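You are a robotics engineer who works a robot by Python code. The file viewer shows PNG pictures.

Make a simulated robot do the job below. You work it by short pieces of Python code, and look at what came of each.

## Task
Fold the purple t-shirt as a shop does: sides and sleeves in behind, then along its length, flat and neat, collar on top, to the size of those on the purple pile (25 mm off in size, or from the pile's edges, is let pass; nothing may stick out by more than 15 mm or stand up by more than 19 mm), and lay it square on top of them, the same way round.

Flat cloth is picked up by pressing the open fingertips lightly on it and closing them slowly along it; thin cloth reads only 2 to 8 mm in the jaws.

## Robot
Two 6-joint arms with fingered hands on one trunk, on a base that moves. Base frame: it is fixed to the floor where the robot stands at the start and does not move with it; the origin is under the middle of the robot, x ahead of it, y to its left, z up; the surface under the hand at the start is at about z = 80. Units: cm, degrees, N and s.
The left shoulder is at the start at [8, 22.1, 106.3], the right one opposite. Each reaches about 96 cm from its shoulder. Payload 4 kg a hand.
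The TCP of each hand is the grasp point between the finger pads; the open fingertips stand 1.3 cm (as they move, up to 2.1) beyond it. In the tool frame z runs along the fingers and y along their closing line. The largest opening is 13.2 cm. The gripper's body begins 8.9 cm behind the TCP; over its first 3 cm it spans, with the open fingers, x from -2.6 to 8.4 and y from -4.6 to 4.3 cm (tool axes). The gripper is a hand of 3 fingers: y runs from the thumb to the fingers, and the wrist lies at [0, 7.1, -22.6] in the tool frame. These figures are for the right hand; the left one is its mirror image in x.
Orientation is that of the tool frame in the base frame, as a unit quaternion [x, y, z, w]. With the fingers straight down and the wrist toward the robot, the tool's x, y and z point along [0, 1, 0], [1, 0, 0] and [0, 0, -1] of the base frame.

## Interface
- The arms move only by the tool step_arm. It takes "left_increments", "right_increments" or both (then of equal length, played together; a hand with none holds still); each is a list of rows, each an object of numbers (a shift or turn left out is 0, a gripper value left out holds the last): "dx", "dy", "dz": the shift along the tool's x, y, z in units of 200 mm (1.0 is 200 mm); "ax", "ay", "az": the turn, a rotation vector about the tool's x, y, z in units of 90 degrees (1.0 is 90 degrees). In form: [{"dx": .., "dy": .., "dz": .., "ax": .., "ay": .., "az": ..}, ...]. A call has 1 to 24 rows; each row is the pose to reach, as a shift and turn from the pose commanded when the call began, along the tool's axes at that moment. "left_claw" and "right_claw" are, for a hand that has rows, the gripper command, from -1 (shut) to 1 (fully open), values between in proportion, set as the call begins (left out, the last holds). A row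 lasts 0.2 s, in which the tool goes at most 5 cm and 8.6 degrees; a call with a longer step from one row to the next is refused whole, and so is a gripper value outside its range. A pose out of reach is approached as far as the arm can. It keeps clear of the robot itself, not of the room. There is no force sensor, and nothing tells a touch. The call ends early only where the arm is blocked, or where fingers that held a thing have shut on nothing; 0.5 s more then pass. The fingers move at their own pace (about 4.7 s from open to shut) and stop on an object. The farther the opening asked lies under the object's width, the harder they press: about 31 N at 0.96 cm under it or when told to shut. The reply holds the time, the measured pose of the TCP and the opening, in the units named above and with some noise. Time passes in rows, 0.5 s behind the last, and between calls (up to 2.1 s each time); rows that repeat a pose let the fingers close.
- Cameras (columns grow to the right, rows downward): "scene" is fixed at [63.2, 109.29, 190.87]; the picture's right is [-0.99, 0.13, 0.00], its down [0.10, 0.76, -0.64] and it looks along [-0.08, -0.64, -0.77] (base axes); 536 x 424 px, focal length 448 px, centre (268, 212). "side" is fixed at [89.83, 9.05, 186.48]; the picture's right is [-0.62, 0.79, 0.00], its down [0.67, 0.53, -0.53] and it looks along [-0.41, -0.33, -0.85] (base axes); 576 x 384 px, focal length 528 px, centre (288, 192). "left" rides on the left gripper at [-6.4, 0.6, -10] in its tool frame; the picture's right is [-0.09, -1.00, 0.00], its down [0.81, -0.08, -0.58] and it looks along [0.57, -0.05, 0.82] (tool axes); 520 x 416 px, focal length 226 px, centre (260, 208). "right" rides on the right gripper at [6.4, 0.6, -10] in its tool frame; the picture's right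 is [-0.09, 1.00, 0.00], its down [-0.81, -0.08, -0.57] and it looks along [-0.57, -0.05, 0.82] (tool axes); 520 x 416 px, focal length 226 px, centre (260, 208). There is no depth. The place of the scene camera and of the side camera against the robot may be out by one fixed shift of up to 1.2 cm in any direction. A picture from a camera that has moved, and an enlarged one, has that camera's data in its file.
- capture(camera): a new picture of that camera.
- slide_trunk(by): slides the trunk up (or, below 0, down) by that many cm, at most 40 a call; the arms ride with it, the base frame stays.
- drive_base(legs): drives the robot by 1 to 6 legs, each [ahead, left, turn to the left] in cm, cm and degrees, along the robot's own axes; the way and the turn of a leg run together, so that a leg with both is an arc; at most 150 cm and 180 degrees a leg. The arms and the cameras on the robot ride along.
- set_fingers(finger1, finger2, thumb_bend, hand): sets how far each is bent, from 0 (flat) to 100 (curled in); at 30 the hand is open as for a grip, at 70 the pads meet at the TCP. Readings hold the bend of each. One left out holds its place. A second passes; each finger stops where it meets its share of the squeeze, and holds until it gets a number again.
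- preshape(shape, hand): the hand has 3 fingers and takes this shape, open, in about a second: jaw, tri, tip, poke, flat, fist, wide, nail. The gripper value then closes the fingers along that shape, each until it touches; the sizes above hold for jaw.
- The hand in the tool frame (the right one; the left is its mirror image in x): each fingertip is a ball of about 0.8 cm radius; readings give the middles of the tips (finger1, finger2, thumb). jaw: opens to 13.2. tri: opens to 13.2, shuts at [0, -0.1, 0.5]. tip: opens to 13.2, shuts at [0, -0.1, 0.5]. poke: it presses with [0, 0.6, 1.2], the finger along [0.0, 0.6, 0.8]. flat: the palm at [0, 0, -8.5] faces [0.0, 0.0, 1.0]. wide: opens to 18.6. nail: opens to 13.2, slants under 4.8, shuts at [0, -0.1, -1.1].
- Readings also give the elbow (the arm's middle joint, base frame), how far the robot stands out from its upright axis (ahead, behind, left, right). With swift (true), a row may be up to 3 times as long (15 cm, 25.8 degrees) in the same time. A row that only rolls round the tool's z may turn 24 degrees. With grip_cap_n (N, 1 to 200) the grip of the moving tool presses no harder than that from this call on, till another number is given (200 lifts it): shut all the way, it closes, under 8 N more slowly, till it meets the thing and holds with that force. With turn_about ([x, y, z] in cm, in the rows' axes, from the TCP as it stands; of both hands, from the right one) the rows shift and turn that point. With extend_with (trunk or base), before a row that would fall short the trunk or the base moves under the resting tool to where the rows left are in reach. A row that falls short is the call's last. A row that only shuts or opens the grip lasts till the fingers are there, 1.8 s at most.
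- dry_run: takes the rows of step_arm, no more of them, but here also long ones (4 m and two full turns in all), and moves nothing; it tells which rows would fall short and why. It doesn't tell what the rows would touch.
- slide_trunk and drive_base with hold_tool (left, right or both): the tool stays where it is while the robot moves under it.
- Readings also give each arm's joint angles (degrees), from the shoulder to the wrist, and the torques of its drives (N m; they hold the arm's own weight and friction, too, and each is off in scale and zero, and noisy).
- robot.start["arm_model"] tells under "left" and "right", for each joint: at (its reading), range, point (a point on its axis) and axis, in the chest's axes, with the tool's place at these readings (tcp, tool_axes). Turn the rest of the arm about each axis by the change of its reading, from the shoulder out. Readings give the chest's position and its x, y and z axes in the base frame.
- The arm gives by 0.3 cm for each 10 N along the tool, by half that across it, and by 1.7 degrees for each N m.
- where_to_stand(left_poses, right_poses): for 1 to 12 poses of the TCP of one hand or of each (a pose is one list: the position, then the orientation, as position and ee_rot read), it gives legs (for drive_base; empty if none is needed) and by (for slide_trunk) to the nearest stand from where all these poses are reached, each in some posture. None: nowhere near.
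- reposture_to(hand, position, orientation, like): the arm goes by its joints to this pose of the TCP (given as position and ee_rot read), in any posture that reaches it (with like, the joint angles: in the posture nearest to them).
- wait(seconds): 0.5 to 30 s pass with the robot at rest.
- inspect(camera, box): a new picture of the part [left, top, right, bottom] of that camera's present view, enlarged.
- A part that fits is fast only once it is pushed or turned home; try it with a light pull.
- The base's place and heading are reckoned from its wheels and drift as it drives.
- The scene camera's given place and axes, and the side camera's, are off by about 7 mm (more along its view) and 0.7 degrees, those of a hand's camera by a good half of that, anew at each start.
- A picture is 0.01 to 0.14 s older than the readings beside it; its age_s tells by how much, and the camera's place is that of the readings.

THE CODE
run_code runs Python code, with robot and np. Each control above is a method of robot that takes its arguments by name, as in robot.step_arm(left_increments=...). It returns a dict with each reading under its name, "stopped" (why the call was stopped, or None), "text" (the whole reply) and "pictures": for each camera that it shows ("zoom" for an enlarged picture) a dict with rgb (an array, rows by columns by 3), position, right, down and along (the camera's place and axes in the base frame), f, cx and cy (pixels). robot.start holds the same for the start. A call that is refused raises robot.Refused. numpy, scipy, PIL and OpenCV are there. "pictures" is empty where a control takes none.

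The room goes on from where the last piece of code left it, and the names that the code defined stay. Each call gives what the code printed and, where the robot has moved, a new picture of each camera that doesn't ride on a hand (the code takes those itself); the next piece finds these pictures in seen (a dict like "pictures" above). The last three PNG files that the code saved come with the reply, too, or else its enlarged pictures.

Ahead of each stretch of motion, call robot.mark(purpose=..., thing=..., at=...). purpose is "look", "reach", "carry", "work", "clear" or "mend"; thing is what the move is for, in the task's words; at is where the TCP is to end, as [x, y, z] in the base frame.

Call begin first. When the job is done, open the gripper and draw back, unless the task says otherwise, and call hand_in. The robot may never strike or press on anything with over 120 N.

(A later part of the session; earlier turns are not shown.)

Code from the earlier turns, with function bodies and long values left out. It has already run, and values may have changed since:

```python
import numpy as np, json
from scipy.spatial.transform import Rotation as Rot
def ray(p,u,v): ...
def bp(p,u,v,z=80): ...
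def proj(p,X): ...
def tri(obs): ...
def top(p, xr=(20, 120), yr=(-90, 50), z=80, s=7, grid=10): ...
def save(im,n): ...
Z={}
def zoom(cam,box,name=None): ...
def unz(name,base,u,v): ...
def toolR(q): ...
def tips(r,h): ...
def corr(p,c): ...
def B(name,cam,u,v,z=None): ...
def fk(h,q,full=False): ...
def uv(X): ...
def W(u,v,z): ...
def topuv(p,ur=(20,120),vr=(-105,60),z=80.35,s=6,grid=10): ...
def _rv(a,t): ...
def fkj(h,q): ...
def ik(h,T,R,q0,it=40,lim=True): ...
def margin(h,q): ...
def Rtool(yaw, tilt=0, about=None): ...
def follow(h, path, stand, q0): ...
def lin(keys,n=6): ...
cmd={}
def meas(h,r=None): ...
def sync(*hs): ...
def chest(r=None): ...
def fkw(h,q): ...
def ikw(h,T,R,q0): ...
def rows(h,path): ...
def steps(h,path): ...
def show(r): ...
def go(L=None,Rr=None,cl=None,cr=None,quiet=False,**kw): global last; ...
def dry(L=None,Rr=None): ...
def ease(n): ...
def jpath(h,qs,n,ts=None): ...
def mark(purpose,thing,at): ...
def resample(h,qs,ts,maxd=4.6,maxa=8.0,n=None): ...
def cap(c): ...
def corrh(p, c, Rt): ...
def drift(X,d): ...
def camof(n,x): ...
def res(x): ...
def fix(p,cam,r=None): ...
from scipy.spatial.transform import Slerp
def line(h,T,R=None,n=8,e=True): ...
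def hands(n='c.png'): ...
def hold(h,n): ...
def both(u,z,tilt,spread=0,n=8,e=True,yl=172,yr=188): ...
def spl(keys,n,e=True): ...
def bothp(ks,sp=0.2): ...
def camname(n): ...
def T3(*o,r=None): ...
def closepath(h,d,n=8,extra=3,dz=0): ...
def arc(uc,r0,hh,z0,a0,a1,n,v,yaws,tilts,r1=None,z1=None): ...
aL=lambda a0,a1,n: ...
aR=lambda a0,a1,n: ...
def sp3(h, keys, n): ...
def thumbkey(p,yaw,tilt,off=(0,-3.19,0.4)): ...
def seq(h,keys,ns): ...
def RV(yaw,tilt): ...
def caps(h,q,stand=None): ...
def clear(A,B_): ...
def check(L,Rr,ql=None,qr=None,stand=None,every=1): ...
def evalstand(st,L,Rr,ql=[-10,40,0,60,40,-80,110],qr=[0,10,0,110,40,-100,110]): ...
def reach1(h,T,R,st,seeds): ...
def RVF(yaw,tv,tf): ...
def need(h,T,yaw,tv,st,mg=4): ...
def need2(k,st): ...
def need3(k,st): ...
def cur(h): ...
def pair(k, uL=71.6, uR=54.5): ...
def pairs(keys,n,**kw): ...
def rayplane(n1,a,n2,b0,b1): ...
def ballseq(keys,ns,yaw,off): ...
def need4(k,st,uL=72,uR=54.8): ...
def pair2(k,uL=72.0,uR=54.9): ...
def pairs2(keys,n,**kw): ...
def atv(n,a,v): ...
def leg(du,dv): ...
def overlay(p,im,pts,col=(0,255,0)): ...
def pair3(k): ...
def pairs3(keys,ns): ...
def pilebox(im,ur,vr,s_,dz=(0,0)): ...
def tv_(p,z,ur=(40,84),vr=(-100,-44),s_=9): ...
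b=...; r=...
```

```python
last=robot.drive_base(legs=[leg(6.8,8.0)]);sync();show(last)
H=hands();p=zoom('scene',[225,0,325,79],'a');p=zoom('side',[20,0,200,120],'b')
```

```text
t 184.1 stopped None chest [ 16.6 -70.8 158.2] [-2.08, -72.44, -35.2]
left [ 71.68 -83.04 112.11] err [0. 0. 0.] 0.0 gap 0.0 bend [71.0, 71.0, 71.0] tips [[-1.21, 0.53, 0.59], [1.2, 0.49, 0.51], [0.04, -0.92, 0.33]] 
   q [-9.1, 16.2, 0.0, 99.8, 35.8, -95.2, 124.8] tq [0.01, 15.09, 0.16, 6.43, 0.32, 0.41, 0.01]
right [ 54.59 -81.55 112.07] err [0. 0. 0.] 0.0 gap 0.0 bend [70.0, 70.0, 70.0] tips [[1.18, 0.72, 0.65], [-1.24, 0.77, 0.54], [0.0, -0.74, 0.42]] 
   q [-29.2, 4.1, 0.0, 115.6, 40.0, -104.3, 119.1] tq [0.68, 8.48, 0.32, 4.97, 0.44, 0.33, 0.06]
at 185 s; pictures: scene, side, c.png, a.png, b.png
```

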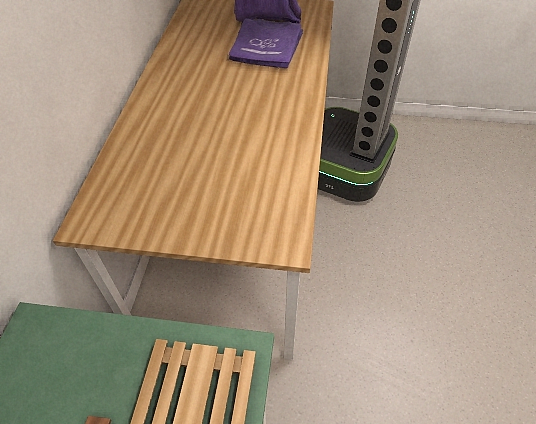

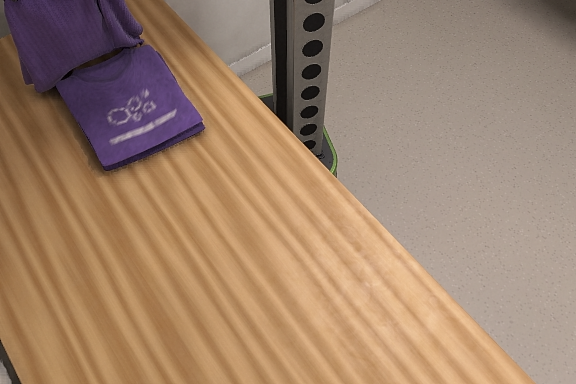

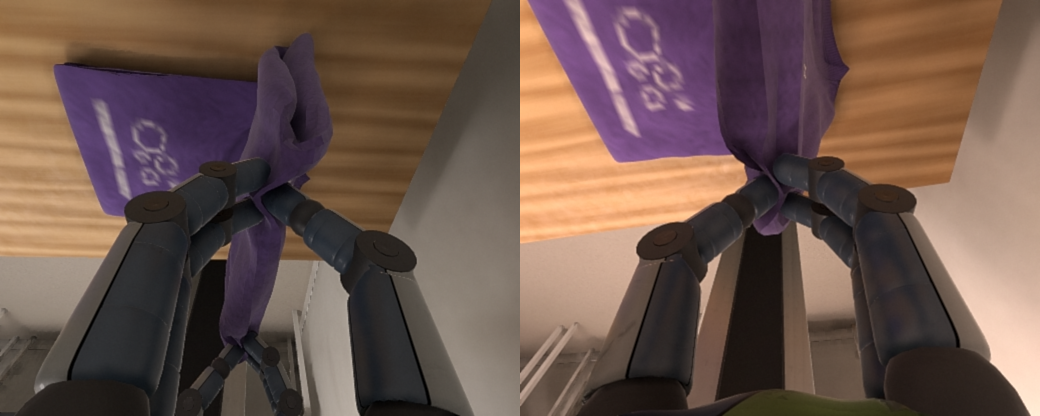

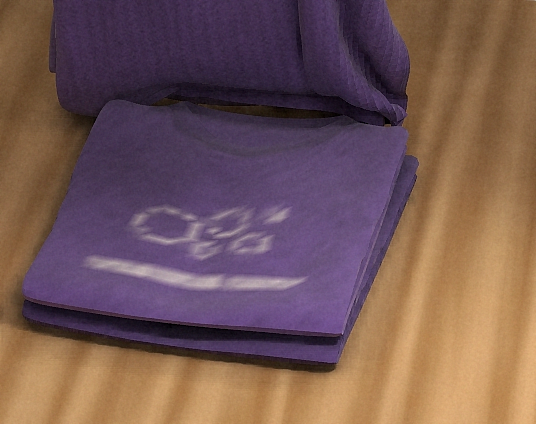

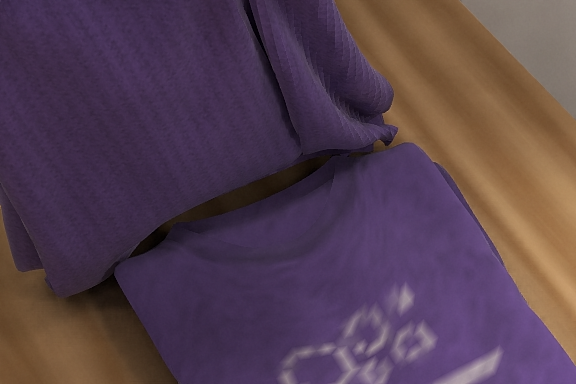

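```python
mark('carry','folded purple t-shirt, onto the pile',(55.1,-51.3,88))
M0=(cmd['left'][0]+cmd['right'][0])/2;print(M0)
b=pairs3([tuple(M0)+(-5,0,0,0),(61.8,-76,109.6,-6.5,2,0,0),(61.9,-68,103.3,-7,5,0,0)],[7,8])
r=dry(**b)
if 'every row is in reach' in r['text']:
    r=go(**b)
    H=hands();p=zoom('scene',[215,0,325,87],'a')
    save(np.hstack([tv_(fix(H['left'],'left'),83),tv_(fix(H['right'],'right'),83)]),'b.png')
```

```text
[ 63.13398931 -82.29287952 112.09      ]
every row is in reach
left fingertips at the last pose, as now bent (base frame): [[52.0, -84.6, 102.6], [49.8, -83.7, 102.7], [50.4, -85.4, 103.0]]
right fingertips at the last pose, as now bent (base frame): [[35.7, -79.3, 102.6], [33.4, -78.5, 102.6], [35.1, -77.5, 102.8]]
t 188.6 stopped None chest [ 16.8 -70.4 158.2] [-2.08, -72.44, -35.2]
left [ 70.58 -68.83 103.23] err [ 0.16  0.21 -0.07] 0.2 gap 0.0 bend [71.0, 71.0, 71.0] tips [[-1.21, 0.53, 0.59], [1.2, 0.49, 0.51], [0.04, -0.92, 0.33]] 
   q [10.4, 3.6, 0.0, 99.8, 45.4, -96.9, 101.8] tq [0.31, 10.09, 0.45, 6.75, 0.65, 0.19, -0.03]
right [ 53.56 -66.73 103.24] err [ 0.17  0.22 -0.06] 0.5 gap 0.0 bend [70.0, 70.0, 70.0] tips [[1.18, 0.72, 0.65], [-1.24, 0.77, 0.54], [0.0, -0.74, 0.42]] 
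   q [-49.7, 5.9, 0.0, 98.2, 32.1, -79.9, 127.0] tq [0.25, 9.42, 0.23, 5.96, 0.44, 0.46, 0.12]
at 189 s; pictures: scene, side, c.png, a.png, b.png
```

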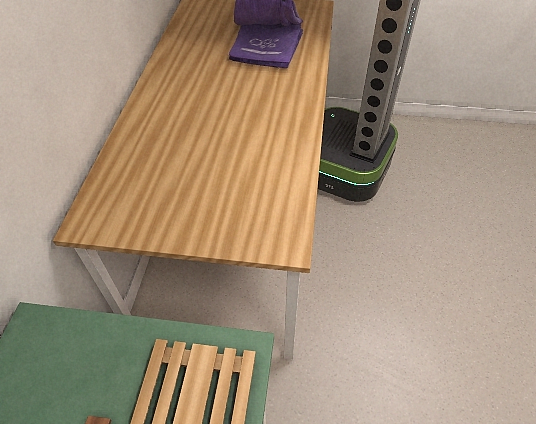

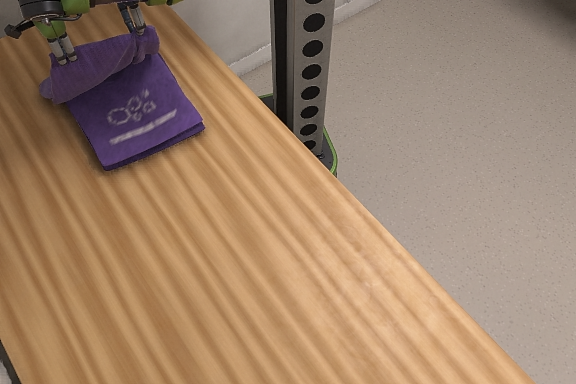

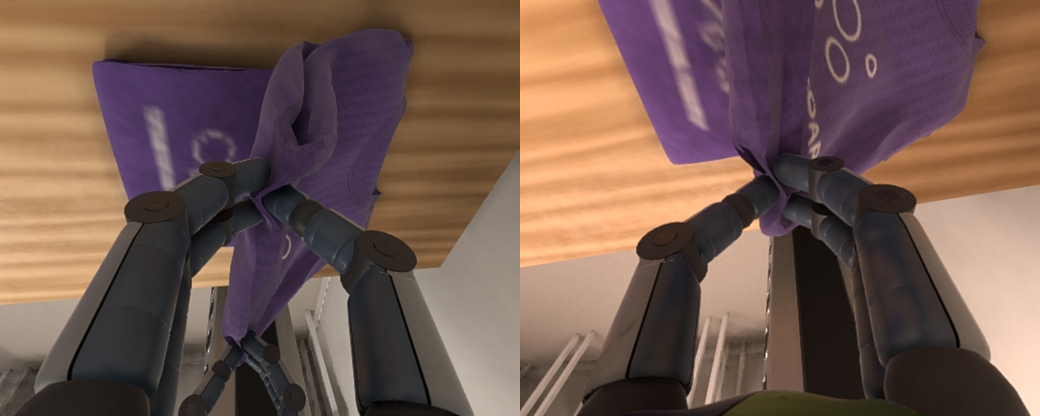

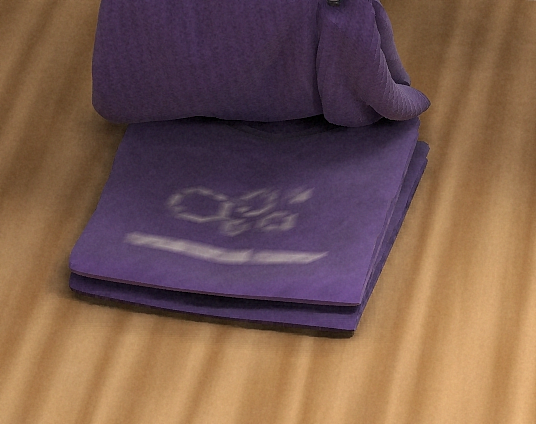

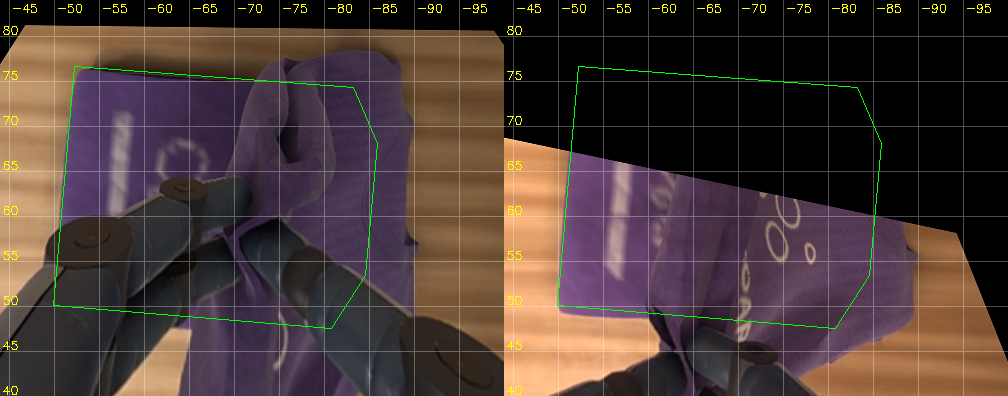

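```python
b=pairs3([(61.9,-68,103.3,-7,5,0,0),(61.9,-61.3,100.3,-7.5,8,0,0),(62.5,-55.8,94,-7,12,0,0),(63.3,-52.8,89,-6.3,15,0,3)],[6,7,7])
r=dry(**b)
if 'every row is in reach' in r['text']:
    r=go(**b)
    H=hands();p=zoom('scene',[215,0,325,87],'a');p=zoom('side',[30,20,240,180],'b')
    save(np.vstack([np.hstack([tv_(fix(Z['a'],'scene'),85),tv_(fix(Z['b'],'side'),85)]),np.hstack([tv_(fix(H['left'],'left'),85),tv_(fix(H['right'],'right'),85)])]),'d.png')
```

```text
every row is in reach
left fingertips at the last pose, as now bent (base frame): [[57.2, -70.3, 88.2], [55.0, -69.4, 88.3], [55.6, -71.0, 88.8]]
right fingertips at the last pose, as now bent (base frame): [[40.9, -65.1, 88.3], [38.6, -64.3, 88.2], [40.2, -63.3, 88.5]]
t 193.5 stopped None chest [ 16.8 -70.4 158.2] [-2.08, -72.44, -35.2]
left [ 71.91 -53.6   88.86] err [ 0.09  0.15 -0.14] 0.3 gap 0.0 bend [71.0, 71.0, 69.0] tips [[-1.21, 0.53, 0.59], [1.2, 0.49, 0.51], [0.0, -0.88, 0.38]] 
   q [36.3, 11.6, 0.0, 62.2, 50.0, -97.7, 64.0] tq [0.01, 12.2, -0.26, 5.72, 0.59, -0.19, 0.11]
right [ 54.88 -51.71  88.84] err [ 0.1   0.15 -0.16] 0.3 gap 0.0 bend [70.0, 70.0, 70.0] tips [[1.18, 0.72, 0.65], [-1.17, 0.76, 0.52], [0.0, -0.74, 0.42]] 
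   q [-64.6, 25.7, 0.0, 45.6, 34.2, -42.5, 119.7] tq [-0.37, 13.87, 0.63, 5.62, 0.4, 0.34, 0.17]
at 193 s; pictures: scene, side, a.png, b.png, d.png
```

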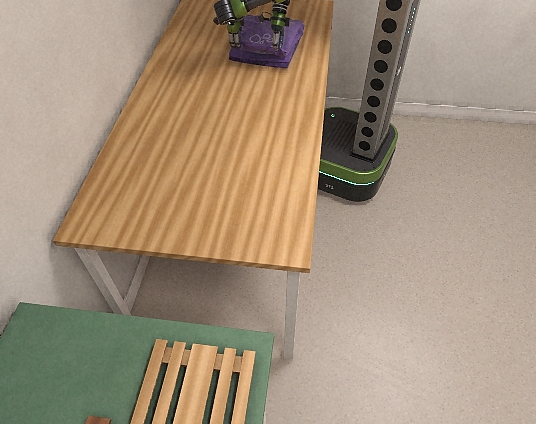

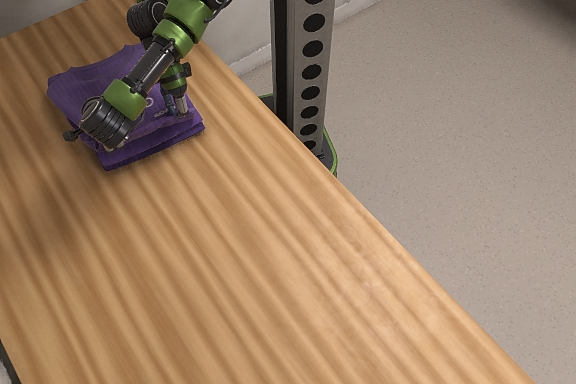

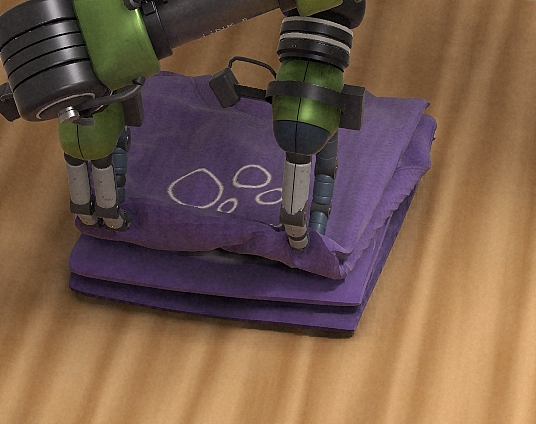

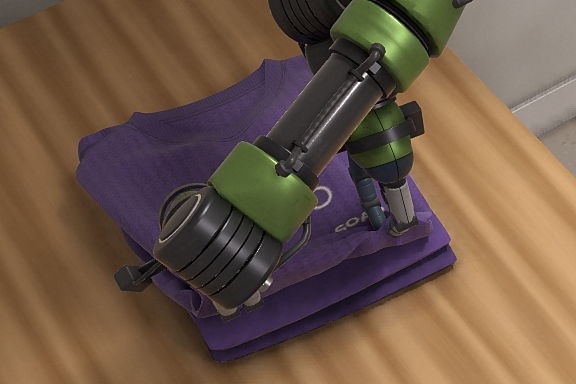

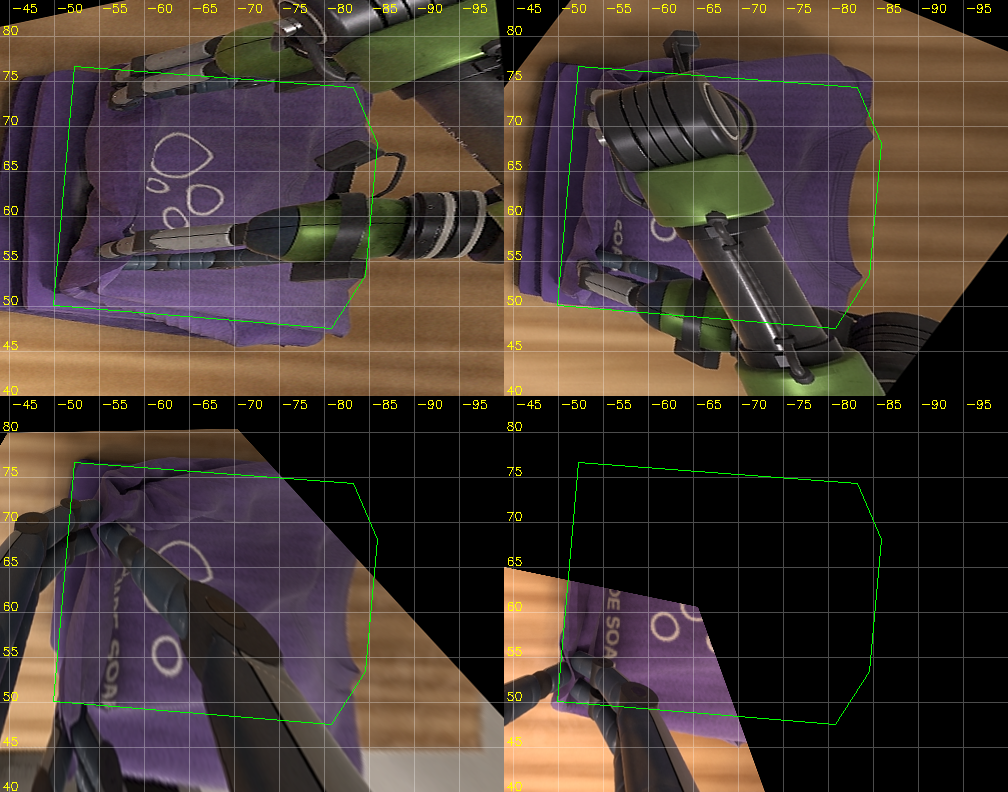

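```python
b=pairs3([(63.3,-52.8,89,-6.3,15,0,3),(63.4,-51.3,88.0,-6,15,0,3),(63.4,-51.0,87.2,-6,15,0,3)],[4,3])
r=dry(**b)
if 'every row is in reach' in r['text']:
    r=go(**b,quiet=True)
    mark('clear','folded purple t-shirt',(55,-55,99))
    b=pairs3([(63.4,-51.0,87.2,-6,15,0,3),(63.4,-50.9,87.7,-6,14,0,3),(63.4,-50.9,91,-6,10,0,3),(63.4,-58,99,-6,0,0,0)],[7,4,7])
    r=dry(**b)
    if 'every row is in reach' in r['text']:
        r=go(**b,cl=-0.3,cr=-0.3)
        H=hands();p=zoom('scene',[215,0,325,87],'a');p=zoom('side',[30,20,240,180],'b')
```

```text
every row is in reach
left fingertips at the last pose, as now bent (base frame): [[57.8, -68.5, 86.4], [55.6, -67.6, 86.4], [56.2, -69.3, 86.9]]
right fingertips at the last pose, as now bent (base frame): [[41.4, -63.4, 86.5], [39.1, -62.6, 86.5], [40.8, -61.6, 86.7]]
left hand would fall short: row 14, 15 (row 14: the arm would meet the other arm; short by 1.1 cm and 1.0 degrees; another posture of the arm reaches the last pose; with extend_with the robot looks for a place from which the rows are in reach)
left fingertips at the last pose, as now bent (base frame): [[56.1, -75.1, 98.3], [53.8, -74.2, 98.4], [54.5, -76.0, 98.5]]
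right fingertips at the last pose, as now bent (base frame): [[39.6, -70.1, 98.3], [37.4, -69.4, 98.4], [39.0, -68.4, 98.5]]
at 196 s; pictures: scene, side
```

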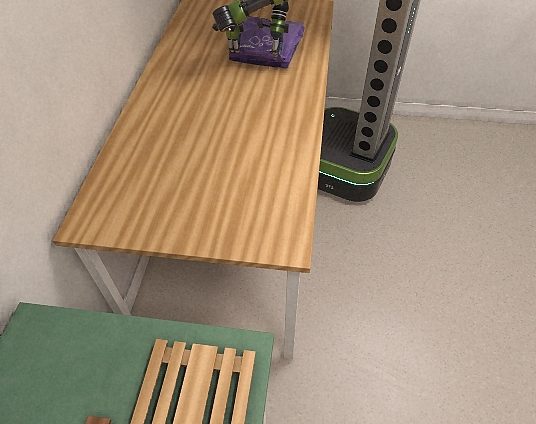

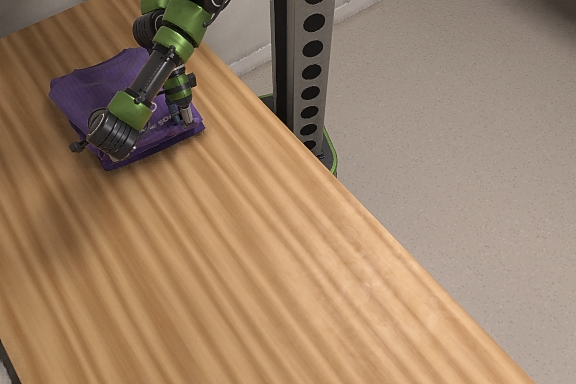

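```python
b1=pairs3([(63.4,-51.0,87.2,-6,15,0,3),(63.4,-50.9,87.7,-6,14,0,3),(63.4,-51.2,90.5,-6,13,0,4)],[7,3])
def ext(path,T,R,n):
    T0,R0=path[-1];sl=Slerp([0,1],Rot.from_matrix([R0,R]));return path+[(T0*(1-t)+np.array(T,float)*t,sl(min(t,1)).as_matrix()) for t in ease(n)]
b=dict(L=ext(b1['L'],(77,-69,103),RV(85,0),11),Rr=ext(b1['Rr'],(50,-69,103),RVF(265,0,0),11))
r=dry(**b)
if 'every row is in reach' in r['text']:
    r=go(**b,cl=-0.3,cr=-0.3)
    H=hands();p=zoom('scene',[215,0,325,87],'a');p=zoom('side',[30,20,240,180],'b')
```

```text
every row is in reach
left fingertips at the last pose, as now bent (base frame): [[58.4, -86.1, 102.3], [56.2, -85.3, 102.4], [56.8, -87.0, 102.5]]
right fingertips at the last pose, as now bent (base frame): [[31.9, -80.4, 102.3], [29.6, -79.7, 102.4], [31.3, -78.6, 102.5]]
t 201.6 stopped None chest [ 16.8 -70.5 158.2] [-2.08, -72.44, -35.2]
left [ 77.11 -68.84 102.86] err [ 0.11  0.16 -0.14] 0.3 gap 4.78 bend [56.0, 56.0, 55.0] tips [[-1.22, 3.12, 0.47], [1.2, 3.14, 0.55], [-0.04, -3.29, 0.4]] 
   q [9.5, 13.4, 0.0, 87.9, 40.1, -94.6, 102.0] tq [0.26, 13.82, 0.25, 6.47, 0.56, 0.17, 0.01]
right [ 50.09 -68.86 102.94] err [ 0.09  0.14 -0.06] 0.3 gap 4.78 bend [56.0, 56.0, 55.0] tips [[1.13, 3.08, 0.53], [-1.21, 3.18, 0.56], [-0.04, -3.35, 0.36]] 
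   q [-49.4, -0.3, 0.0, 104.8, 32.7, -81.0, 125.2] tq [0.18, 8.01, -0.23, 5.88, 0.22, 0.15, 0.13]
at 202 s; pictures: scene, side, c.png, a.png, b.png
```

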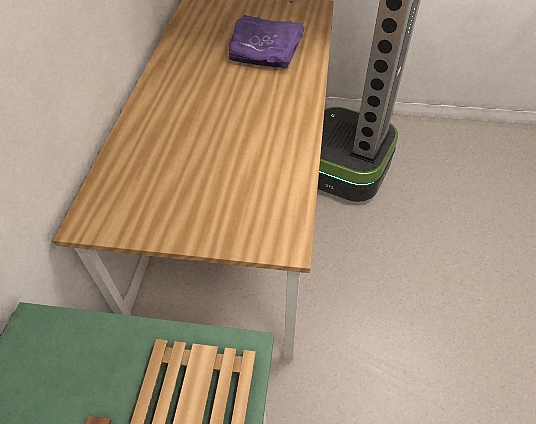

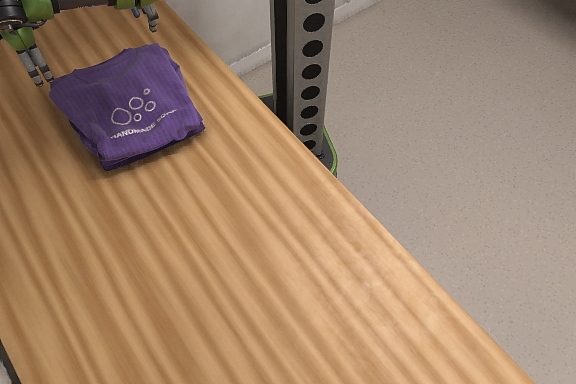

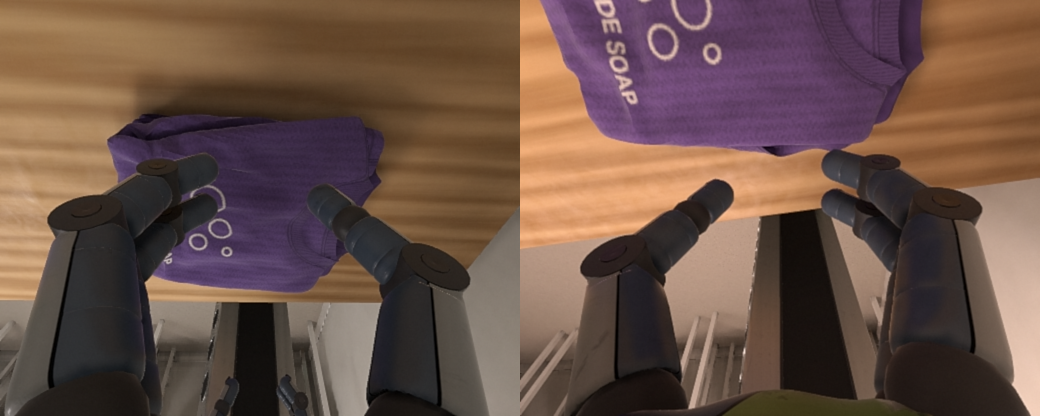

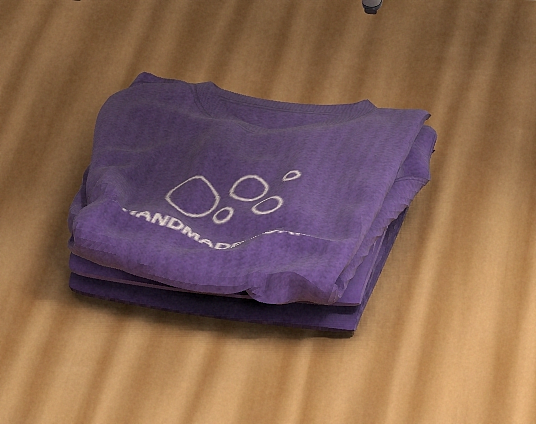

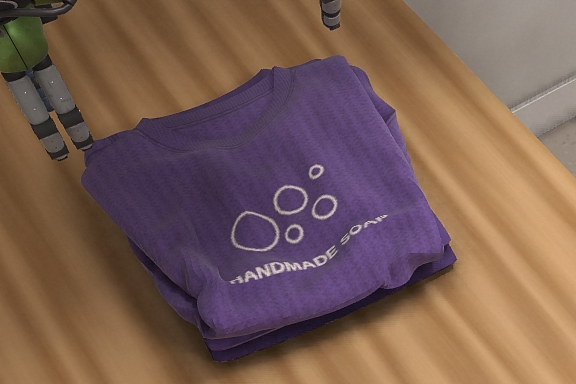

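```python
R5=last
p=zoom('scene',[220,5,312,78],'sc_z');p=zoom('side',[40,35,220,175],'sd_z');p=zoom('left',[90,90,400,310],'l_z')
Z['r_z']=H['right']
```

```text
at 202 s; pictures: sc_z.png, sd_z.png, l_z.png
```

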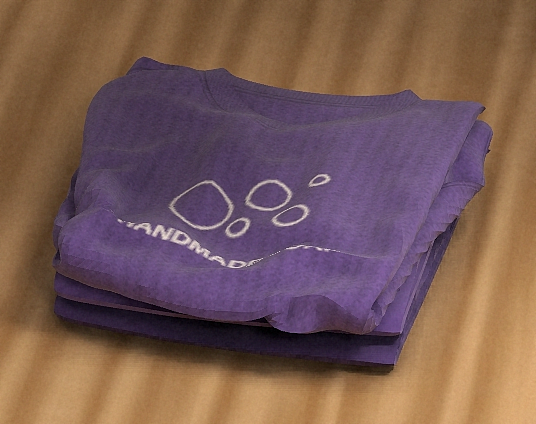

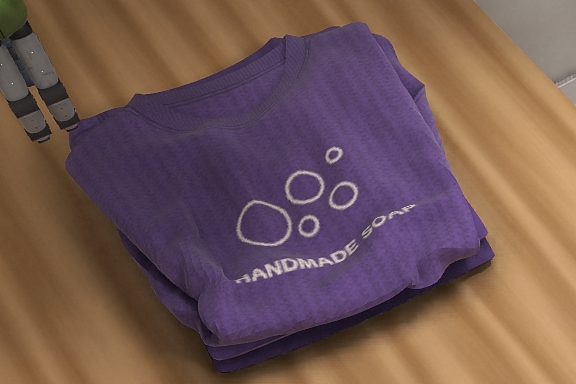

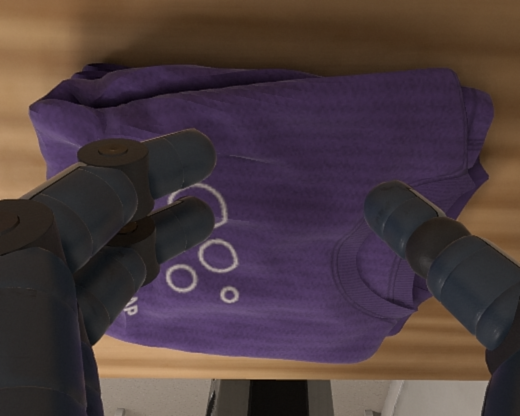

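```python
print('tiny',T3(('sc_z',319,180),('sd_z',334,155)),T3(('l_z',229.5,295),('r_z',192,54)))
print('c_m',T3(('sc_z',290,216),('sd_z',344,196)),T3(('l_z',181.5,278),('r_z',143,43)))
print('c_l',T3(('sc_z',269,195),('sd_z',304,188)))
print('c_s',T3(('sc_z',237,227),('sd_z',309,225)))
print('big top',T3(('sc_z',207,181),('sd_z',252,202)))
print('near shoulder',T3(('sc_z',484,105),('sd_z',364,23)),T3(('l_z',368,360),('r_z',352,138)))
print('near tip',T3(('sc_z',409,90),('sd_z',287,36)),'far tip',T3(('sc_z',222,69),('sd_z',135,94)))
print('far shoulder',T3(('sc_z',100,90),('sd_z',67,165),('l_z',455,69)),'hem far',T3(('sc_z',141,57),('sd_z',80,120),('l_z',487,95)))
print('flap corner',T3(('sc_z',484,182),('sd_z',425,85),('r_z',259,156)))
print('far fold corner',T3(('sc_z',57,243),('sd_z',205,325),('l_z',30,106)))
print('far fold top',T3(('sc_z',90,208),('sd_z',200,295)))
print('text D',T3(('sc_z',178,243),('sd_z',287,268)))
save(np.vstack([np.hstack([tv_(fix(Z['sc_z'],'scene'),85.5),tv_(fix(Z['sd_z'],'side'),85.5)]),np.hstack([tv_(fix(H['left'],'left'),85.5),tv_(fix(H['right'],'right'),85.5)])]),'d.png')
```

```text
tiny (array([ 57.74, -62.77,  87.53]), array([0.05, 0.05])) (array([ 57.08, -63.7 ,  87.21]), array([0.04, 0.04]))
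c_m (array([ 59.37, -58.3 ,  87.05]), array([0.02, 0.02])) (array([ 58.73, -59.26,  86.65]), array([0.03, 0.03]))
c_l (array([ 61.56, -61.98,  86.45]), array([0.12, 0.12]))
c_s (array([ 63.37, -58.06,  86.06]), array([0.03, 0.03]))
big top (array([ 66.36, -62.73,  86.98]), array([0.03, 0.03]))
near shoulder (array([ 46.34, -77.47,  86.37]), array([0.11, 0.11])) (array([ 46.09, -78.88,  86.63]), array([0.31, 0.31]))
near tip (array([ 52.8 , -82.26,  84.74]), array([0.11, 0.11])) far tip (array([ 68.48, -84.01,  84.76]), array([0.05, 0.05]))
far shoulder (array([ 77.6 , -80.57,  84.23]), array([0.51, 0.42, 0.64])) hem far (array([ 74.99, -83.32,  85.53]), array([0.26, 0.71, 0.63]))
flap corner (array([ 45.37, -67.89,  85.16]), array([0.15, 0.27, 0.19]))
far fold corner (array([ 75.79, -51.99,  87.79]), array([0.37, 0.34, 0.49]))
far fold top (array([ 74.57, -55.69,  87.89]), array([0.48, 0.48]))
text D (array([ 67.36, -54.57,  86.49]), array([0.01, 0.01]))
at 202 s; pictures: d.png
```

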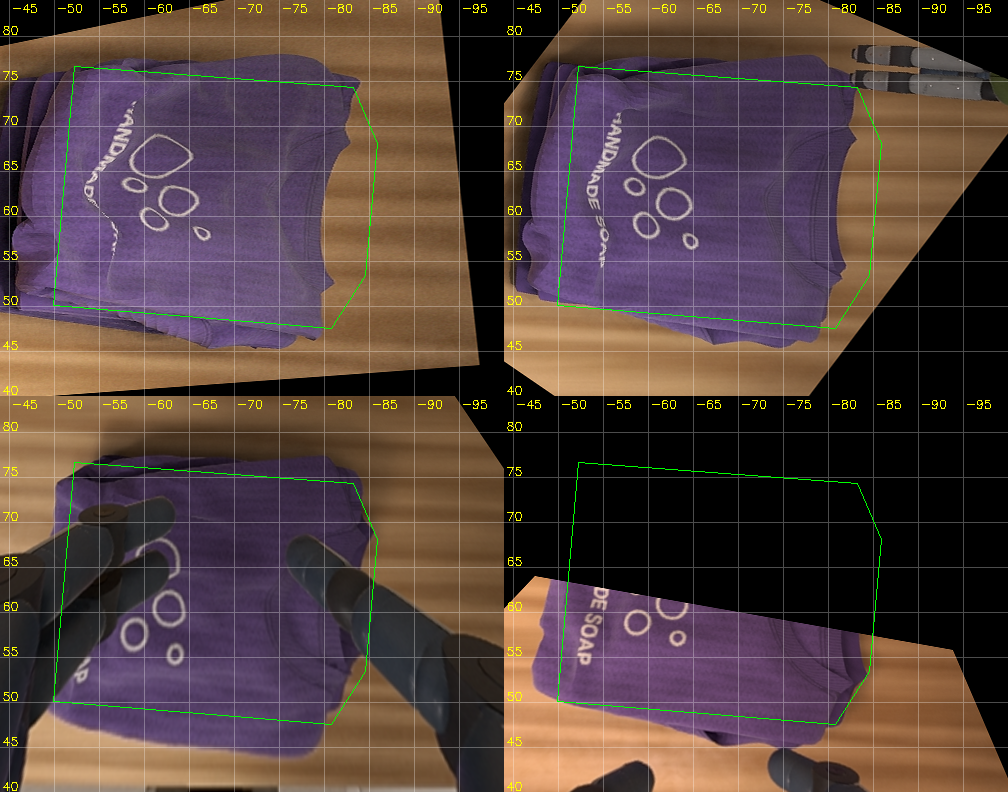

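```python
mark('mend','purple t-shirt: open the top half by its shoulders',(50.7,-75.6,86.2))
RL4=RV(86,0);RR4=RV(266,0)
b=dict(L=line('left',(72.3,-77.7,87.0),RL4,10),Rr=line('right',(50.8,-75.6,87.4),RR4,10))
r=dry(**b)
if 'every row is in reach' in r['text']:
    r=go(**b,quiet=True)
    r=go(L=line('left',(72.3,-77.7,86.1),RL4,3),Rr=line('right',(50.8,-75.6,86.4),RR4,3))
    H=hands()
```

```text
every row is in reach
left fingertips at the last pose, as now bent (base frame): [[52.5, -90.9, 86.4], [50.2, -90.1, 86.4], [49.3, -96.6, 86.5]]
right fingertips at the last pose, as now bent (base frame): [[30.3, -89.2, 86.8], [28.0, -88.5, 86.8], [31.2, -82.8, 86.9]]
t 205.4 stopped None chest [ 16.7 -70.5 158.2] [-2.08, -72.44, -35.2]
left [ 72.46 -77.62  86.2 ] err [0.16 0.08 0.1 ] 0.2 gap 4.78 bend [56.0, 56.0, 55.0] tips [[-1.22, 3.12, 0.47], [1.2, 3.14, 0.55], [-0.04, -3.29, 0.4]] 
   q [-2.9, 14.8, 0.0, 57.5, 42.3, -63.7, 93.0] tq [-1.03, 12.7, 0.25, 5.07, 0.5, 0.26, 0.01]
right [ 50.93 -75.49  86.39] err [ 0.13  0.11 -0.01] 0.2 gap 4.76 bend [56.0, 56.0, 55.0] tips [[1.13, 3.08, 0.53], [-1.21, 3.18, 0.56], [-0.04, -3.35, 0.36]] 
   q [-39.3, -0.2, 0.0, 76.7, 40.8, -65.3, 98.7] tq [0.3, 7.12, 0.03, 4.56, 0.35, 0.06, 0.08]
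at 206 s; pictures: scene, side, c.png
```

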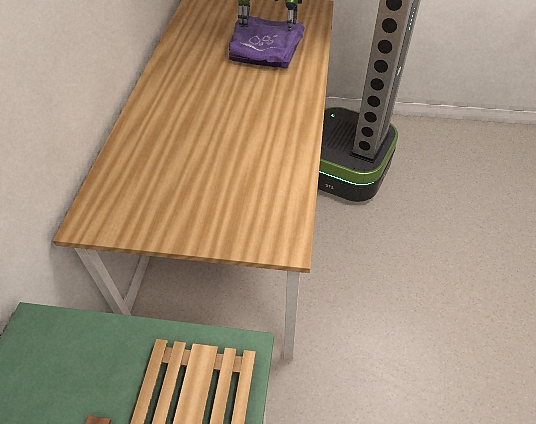

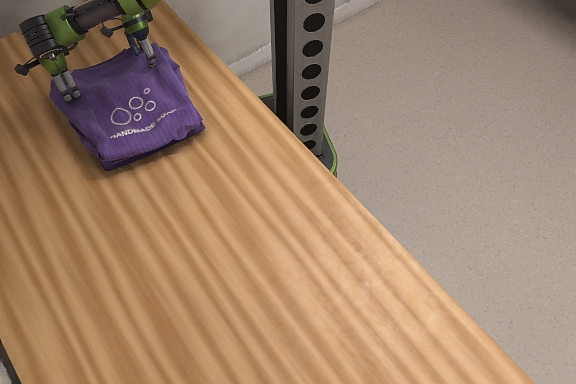

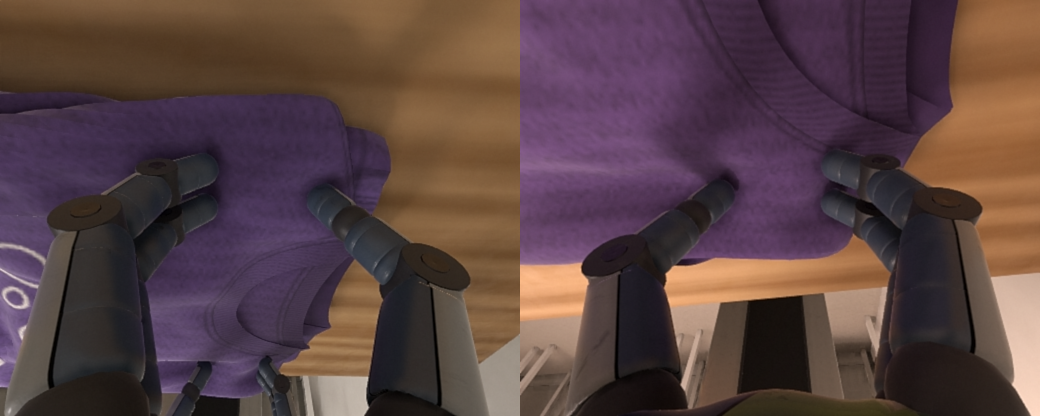

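```python
r=go(L=line('left',(72.3,-77.7,86.18),RL4,1),Rr=line('right',(50.8,-75.6,86.18),RR4,1),quiet=True)
r=go(L=closepath('left',1.8,7,4),Rr=closepath('right',-1.8,7,4),cl=-1,cr=-1)
H=hands()
```

```text
t 211.2 stopped None chest [ 16.7 -70.5 158.2] [-2.08, -72.43, -35.2]
left [ 72.5  -75.85  86.28] err [0.07 0.06 0.1 ] 0.2 gap 0.1 bend [70.0, 71.0, 68.0] tips [[-1.24, 0.82, 0.5], [1.13, 0.56, 0.59], [0.04, -1.36, 0.36]] 
   q [-0.7, 13.6, 0.0, 59.3, 42.3, -65.6, 91.7] tq [0.1, 11.96, -0.07, 4.62, 0.31, 0.27, -0.04]
right [ 51.03 -73.71  86.23] err [0.1  0.09 0.05] 0.2 gap 0.31 bend [69.0, 68.0, 73.0] tips [[1.2, 0.91, 0.54], [-1.29, 1.05, 0.6], [0.05, -0.64, 0.29]] 
   q [-41.9, 1.1, 0.0, 75.1, 40.5, -63.4, 100.5] tq [-0.54, 6.17, 0.1, 4.43, 0.49, -0.27, 0.29]
at 212 s; pictures: scene, side, c.png
```

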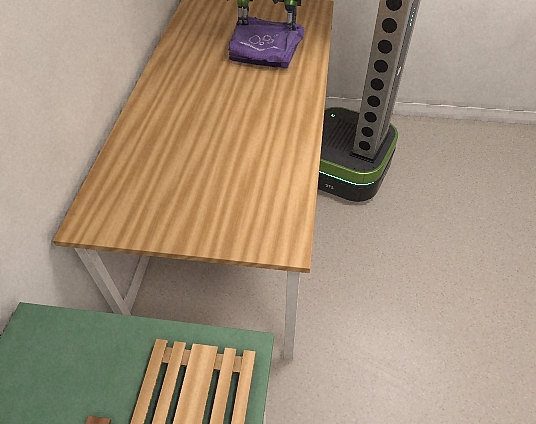

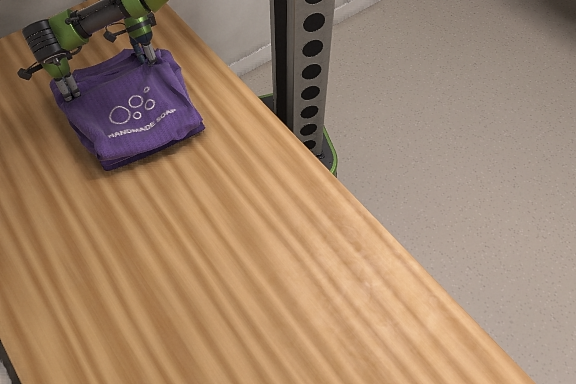

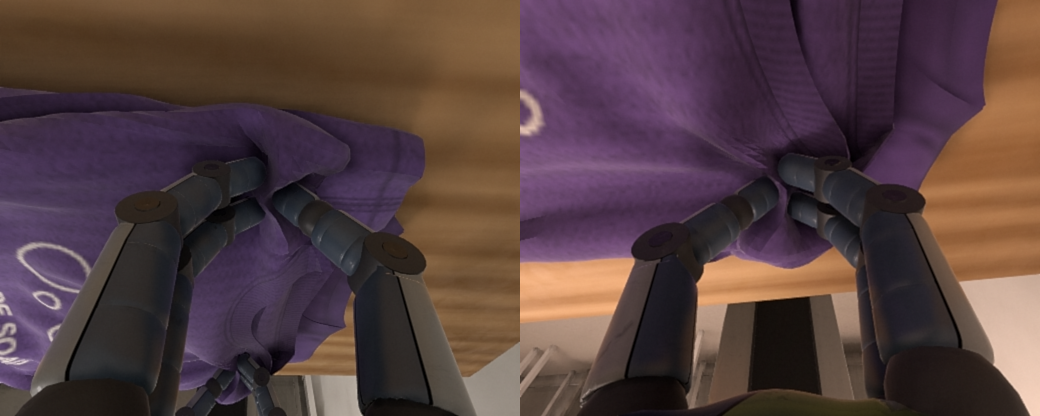

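```python
HS=np.linalg.norm((cmd['left'][0]-cmd['right'][0])[:2])/2;M0=(cmd['left'][0]+cmd['right'][0])/2;print(HS,M0)
d_=cmd['left'][0]-cmd['right'][0];psi0=np.degrees(np.arctan2(d_[1],d_[0]));print(psi0)
b=pairs3([tuple(M0)+(psi0,0,0,0),(M0[0]+0.2,-72,97,psi0,0,0,0)],[9])
r=dry(**b)
if 'every row is in reach' in r['text']:
    r=go(**b)
    H=hands();p=zoom('scene',[215,0,325,87],'a');p=zoom('side',[20,0,230,170],'b')
```

```text
10.801157345395906 [ 61.67556165 -74.85438471  86.18      ]
-5.57863625539341
every row is in reach
left fingertips at the last pose, as now bent (base frame): [[53.2, -88.8, 96.4], [50.9, -88.3, 96.4], [51.5, -90.0, 96.6]]
right fingertips at the last pose, as now bent (base frame): [[32.4, -82.8, 96.4], [30.1, -82.1, 96.3], [31.9, -80.8, 96.6]]
t 216.4 stopped None chest [ 16.8 -70.5 158.2] [-2.08, -72.44, -35.2]
left [ 72.75 -72.87  96.95] err [ 0.13  0.18 -0.05] 0.2 gap 0.31 bend [71.0, 72.0, 67.0] tips [[-1.23, 0.55, 0.39], [1.21, 0.33, 0.47], [-0.03, -1.02, 0.27]] 
   q [3.1, 8.2, 0.0, 84.8, 39.2, -84.5, 101.2] tq [-0.17, 13.23, -0.12, 6.88, 0.41, 0.38, -0.09]
right [ 51.27 -70.82  96.98] err [ 0.14  0.13 -0.02] 0.4 gap 0.26 bend [70.0, 68.0, 75.0] tips [[1.14, 0.68, 0.49], [-1.29, 1.05, 0.6], [-0.01, -0.5, 0.23]] 
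   q [-46.0, -0.4, 0.0, 95.0, 34.9, -74.8, 117.3] tq [0.35, 6.82, -0.03, 5.51, 0.51, 0.0, 0.32]
at 217 s; pictures: scene, side, c.png, a.png, b.png
```

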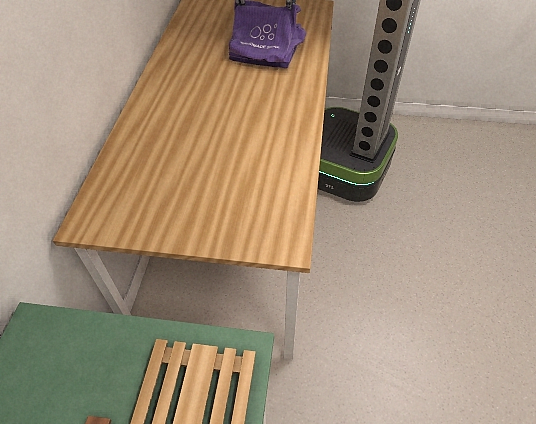

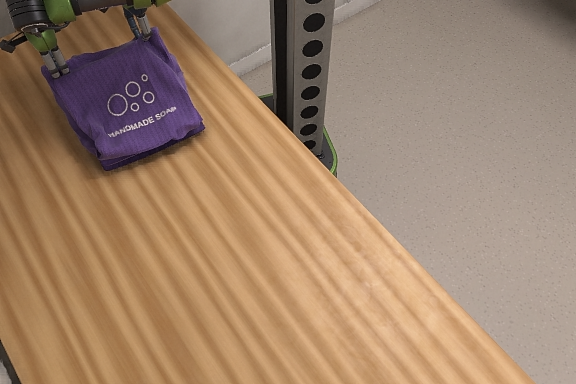

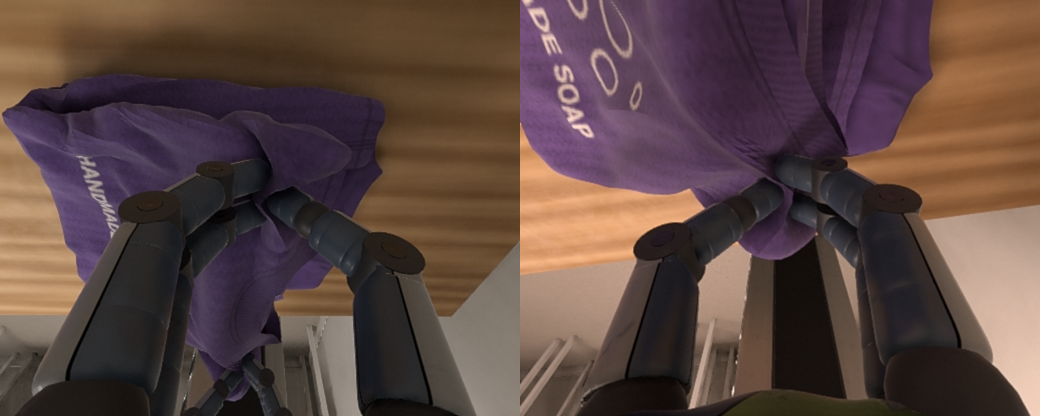

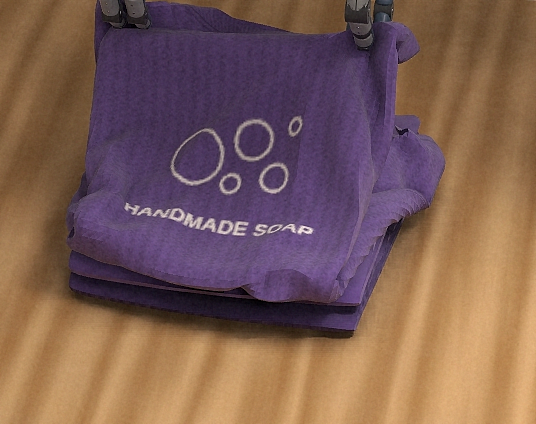

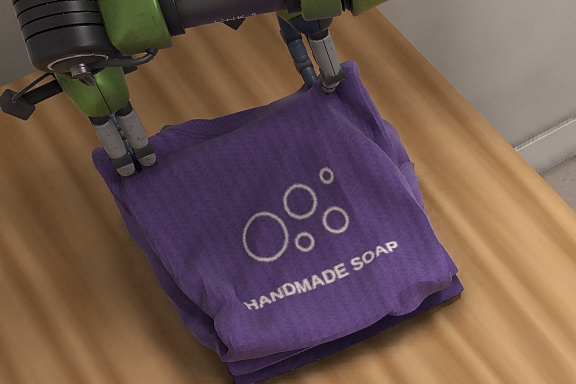

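```python
show(last)
print(HS,psi0)
zoom('scene',[170,0,340,130],'sc1'); zoom('side',[0,0,300,220],'sd1')
H=hands()
```

```text
t 216.4 stopped None chest [ 16.8 -70.5 158.2] [-2.08, -72.44, -35.2]
left [ 72.75 -72.87  96.95] err [ 0.13  0.18 -0.05] 0.2 gap 0.31 bend [71.0, 72.0, 67.0] tips [[-1.23, 0.55, 0.39], [1.21, 0.33, 0.47], [-0.03, -1.02, 0.27]] 
   q [3.1, 8.2, 0.0, 84.8, 39.2, -84.5, 101.2] tq [-0.17, 13.23, -0.12, 6.88, 0.41, 0.38, -0.09]
right [ 51.27 -70.82  96.98] err [ 0.14  0.13 -0.02] 0.4 gap 0.26 bend [70.0, 68.0, 75.0] tips [[1.14, 0.68, 0.49], [-1.29, 1.05, 0.6], [-0.01, -0.5, 0.23]] 
   q [-46.0, -0.4, 0.0, 95.0, 34.9, -74.8, 117.3] tq [0.35, 6.82, -0.03, 5.51, 0.51, 0.0, 0.32]
10.801157345395906 -5.57863625539341
at 217 s; pictures: sc1.png, sd1.png, c.png
```

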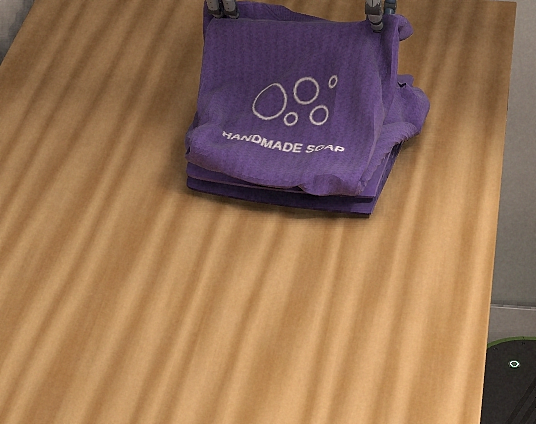

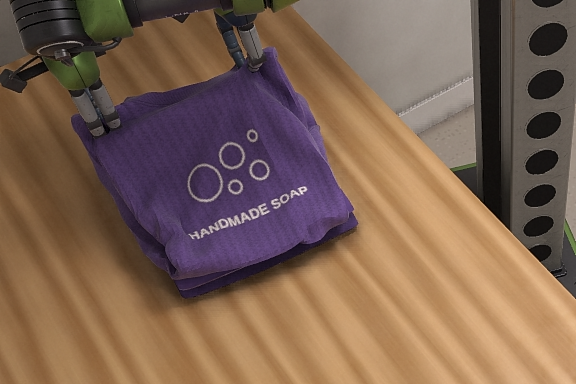

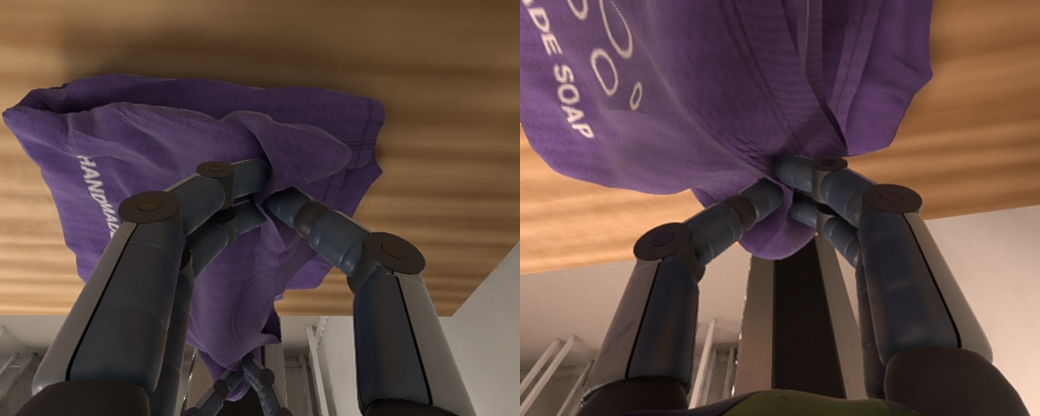

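```python
p1=pairs3([(61.88,-72,97,psi0,0,0,0),(62.4,-66,104.5,-5,0,0,6)],[5])
ql,qr=check(**p1,every=2)
r=dry(**p1)
st=(16.8,-38.5,158.2,-20.5)
p2=pairs3([(62.4,-34,104.5,-5,0,0,6),(64.8,-27,96,-4.7,8,0,3),(65.5,-22.5,87,-4.7,12,0,0),(65.6,-21.5,83.3,-4.7,12,0,0)],[5,5,4])
check(**p2,ql=ql,qr=qr,stand=st,every=2)
```

```text
[ 72.7 -71.8  98.5] [  4.   8.  87.  39. -87. 102.] 0.0 [-48.  -0.  97.  34. -75. 119.] 0.0 clr 5.9 elb [ 40. -55. 122.] [ 19. -92. 121.]
[ 72.9 -69.4 101.5] [  8.   7.  93.  40. -93. 103.] 0.0 [-51.   1. 101.  31. -75. 124.] 0.0 clr 4.1 elb [ 40. -55. 122.] [ 20. -92. 121.]
[ 73.2 -66.9 104.5] [ 11.   8.  98.  40. -99. 104.] 0.0 [-55.   2. 104.  27. -77. 128.] 0.0 clr 2.2 elb [ 40. -54. 122.] [ 21. -91. 121.]
every row is in reach
left fingertips at the last pose, as now bent (base frame): [[55.3, -83.1, 104.0], [52.9, -82.5, 103.9], [53.6, -84.2, 104.2]]
right fingertips at the last pose, as now bent (base frame): [[34.6, -77.0, 104.0], [32.2, -76.6, 103.7], [33.8, -75.5, 104.2]]
[ 73.8 -33.3 102.8] [ 14.   8.  95.  42. -98.  99.] 0.0 [-56.   4.  99.  28. -74. 128.] 0.0 clr 2.3 elb [ 40. -22. 122.] [ 22. -58. 121.]
[ 74.9 -30.4  99.5] [ 20.   9.  87.  46. -97.  91.] 0.0 [-58.   8.  88.  28. -68. 127.] 0.0 clr 2.7 elb [ 41. -21. 122.] [ 24. -56. 122.]
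[ 75.6 -27.9  96. ] [ 24.  11.  78.  48. -95.  83.] 0.0 [-59.  13.  77.  30. -62. 125.] 0.0 clr 2.4 elb [ 42. -20. 122.] [ 26. -54. 122.]
[ 75.9 -25.7  92.2] [ 28.  13.  67.  49. -93.  75.] 0.0 [-61.  18.  63.  33. -55. 121.] 0.0 clr 2.6 elb [ 44. -19. 123.] [ 28. -52. 124.]
[ 76.2 -23.9  88.4] [ 31.  18.  54.  49. -90.  66.] 0.0 [-62.  24.  47.  38. -47. 115.] 0.0 clr 4.0 elb [ 46. -18. 124.] [ 30. -50. 126.]
[ 76.3 -23.   85.8] [ 32.  21.  42.  49. -86.  60.] 0.0 [-62.  30.  31.  44. -40. 107.] 0.0 clr 5.6 elb [ 49. -17. 125.] [ 33. -47. 128.]
[ 76.4 -22.5  84. ] [ 33.  26.  31.  50. -82.  54.] 0.0 [-63.  37.  15.  52. -33.  97.] 1.6 clr 7.5 elb [ 51. -16. 126.] [ 38. -43. 134.]
[ 76.4 -22.4  83.3] [ 33.  28.  25.  50. -80.  52.] 0.0 [-63.  43.   2.  61. -28.  87.] 2.1 clr 8.5 elb [ 52. -16. 127.] [ 34. -46. 129.]
at 217 s; pictures: scene, side
```

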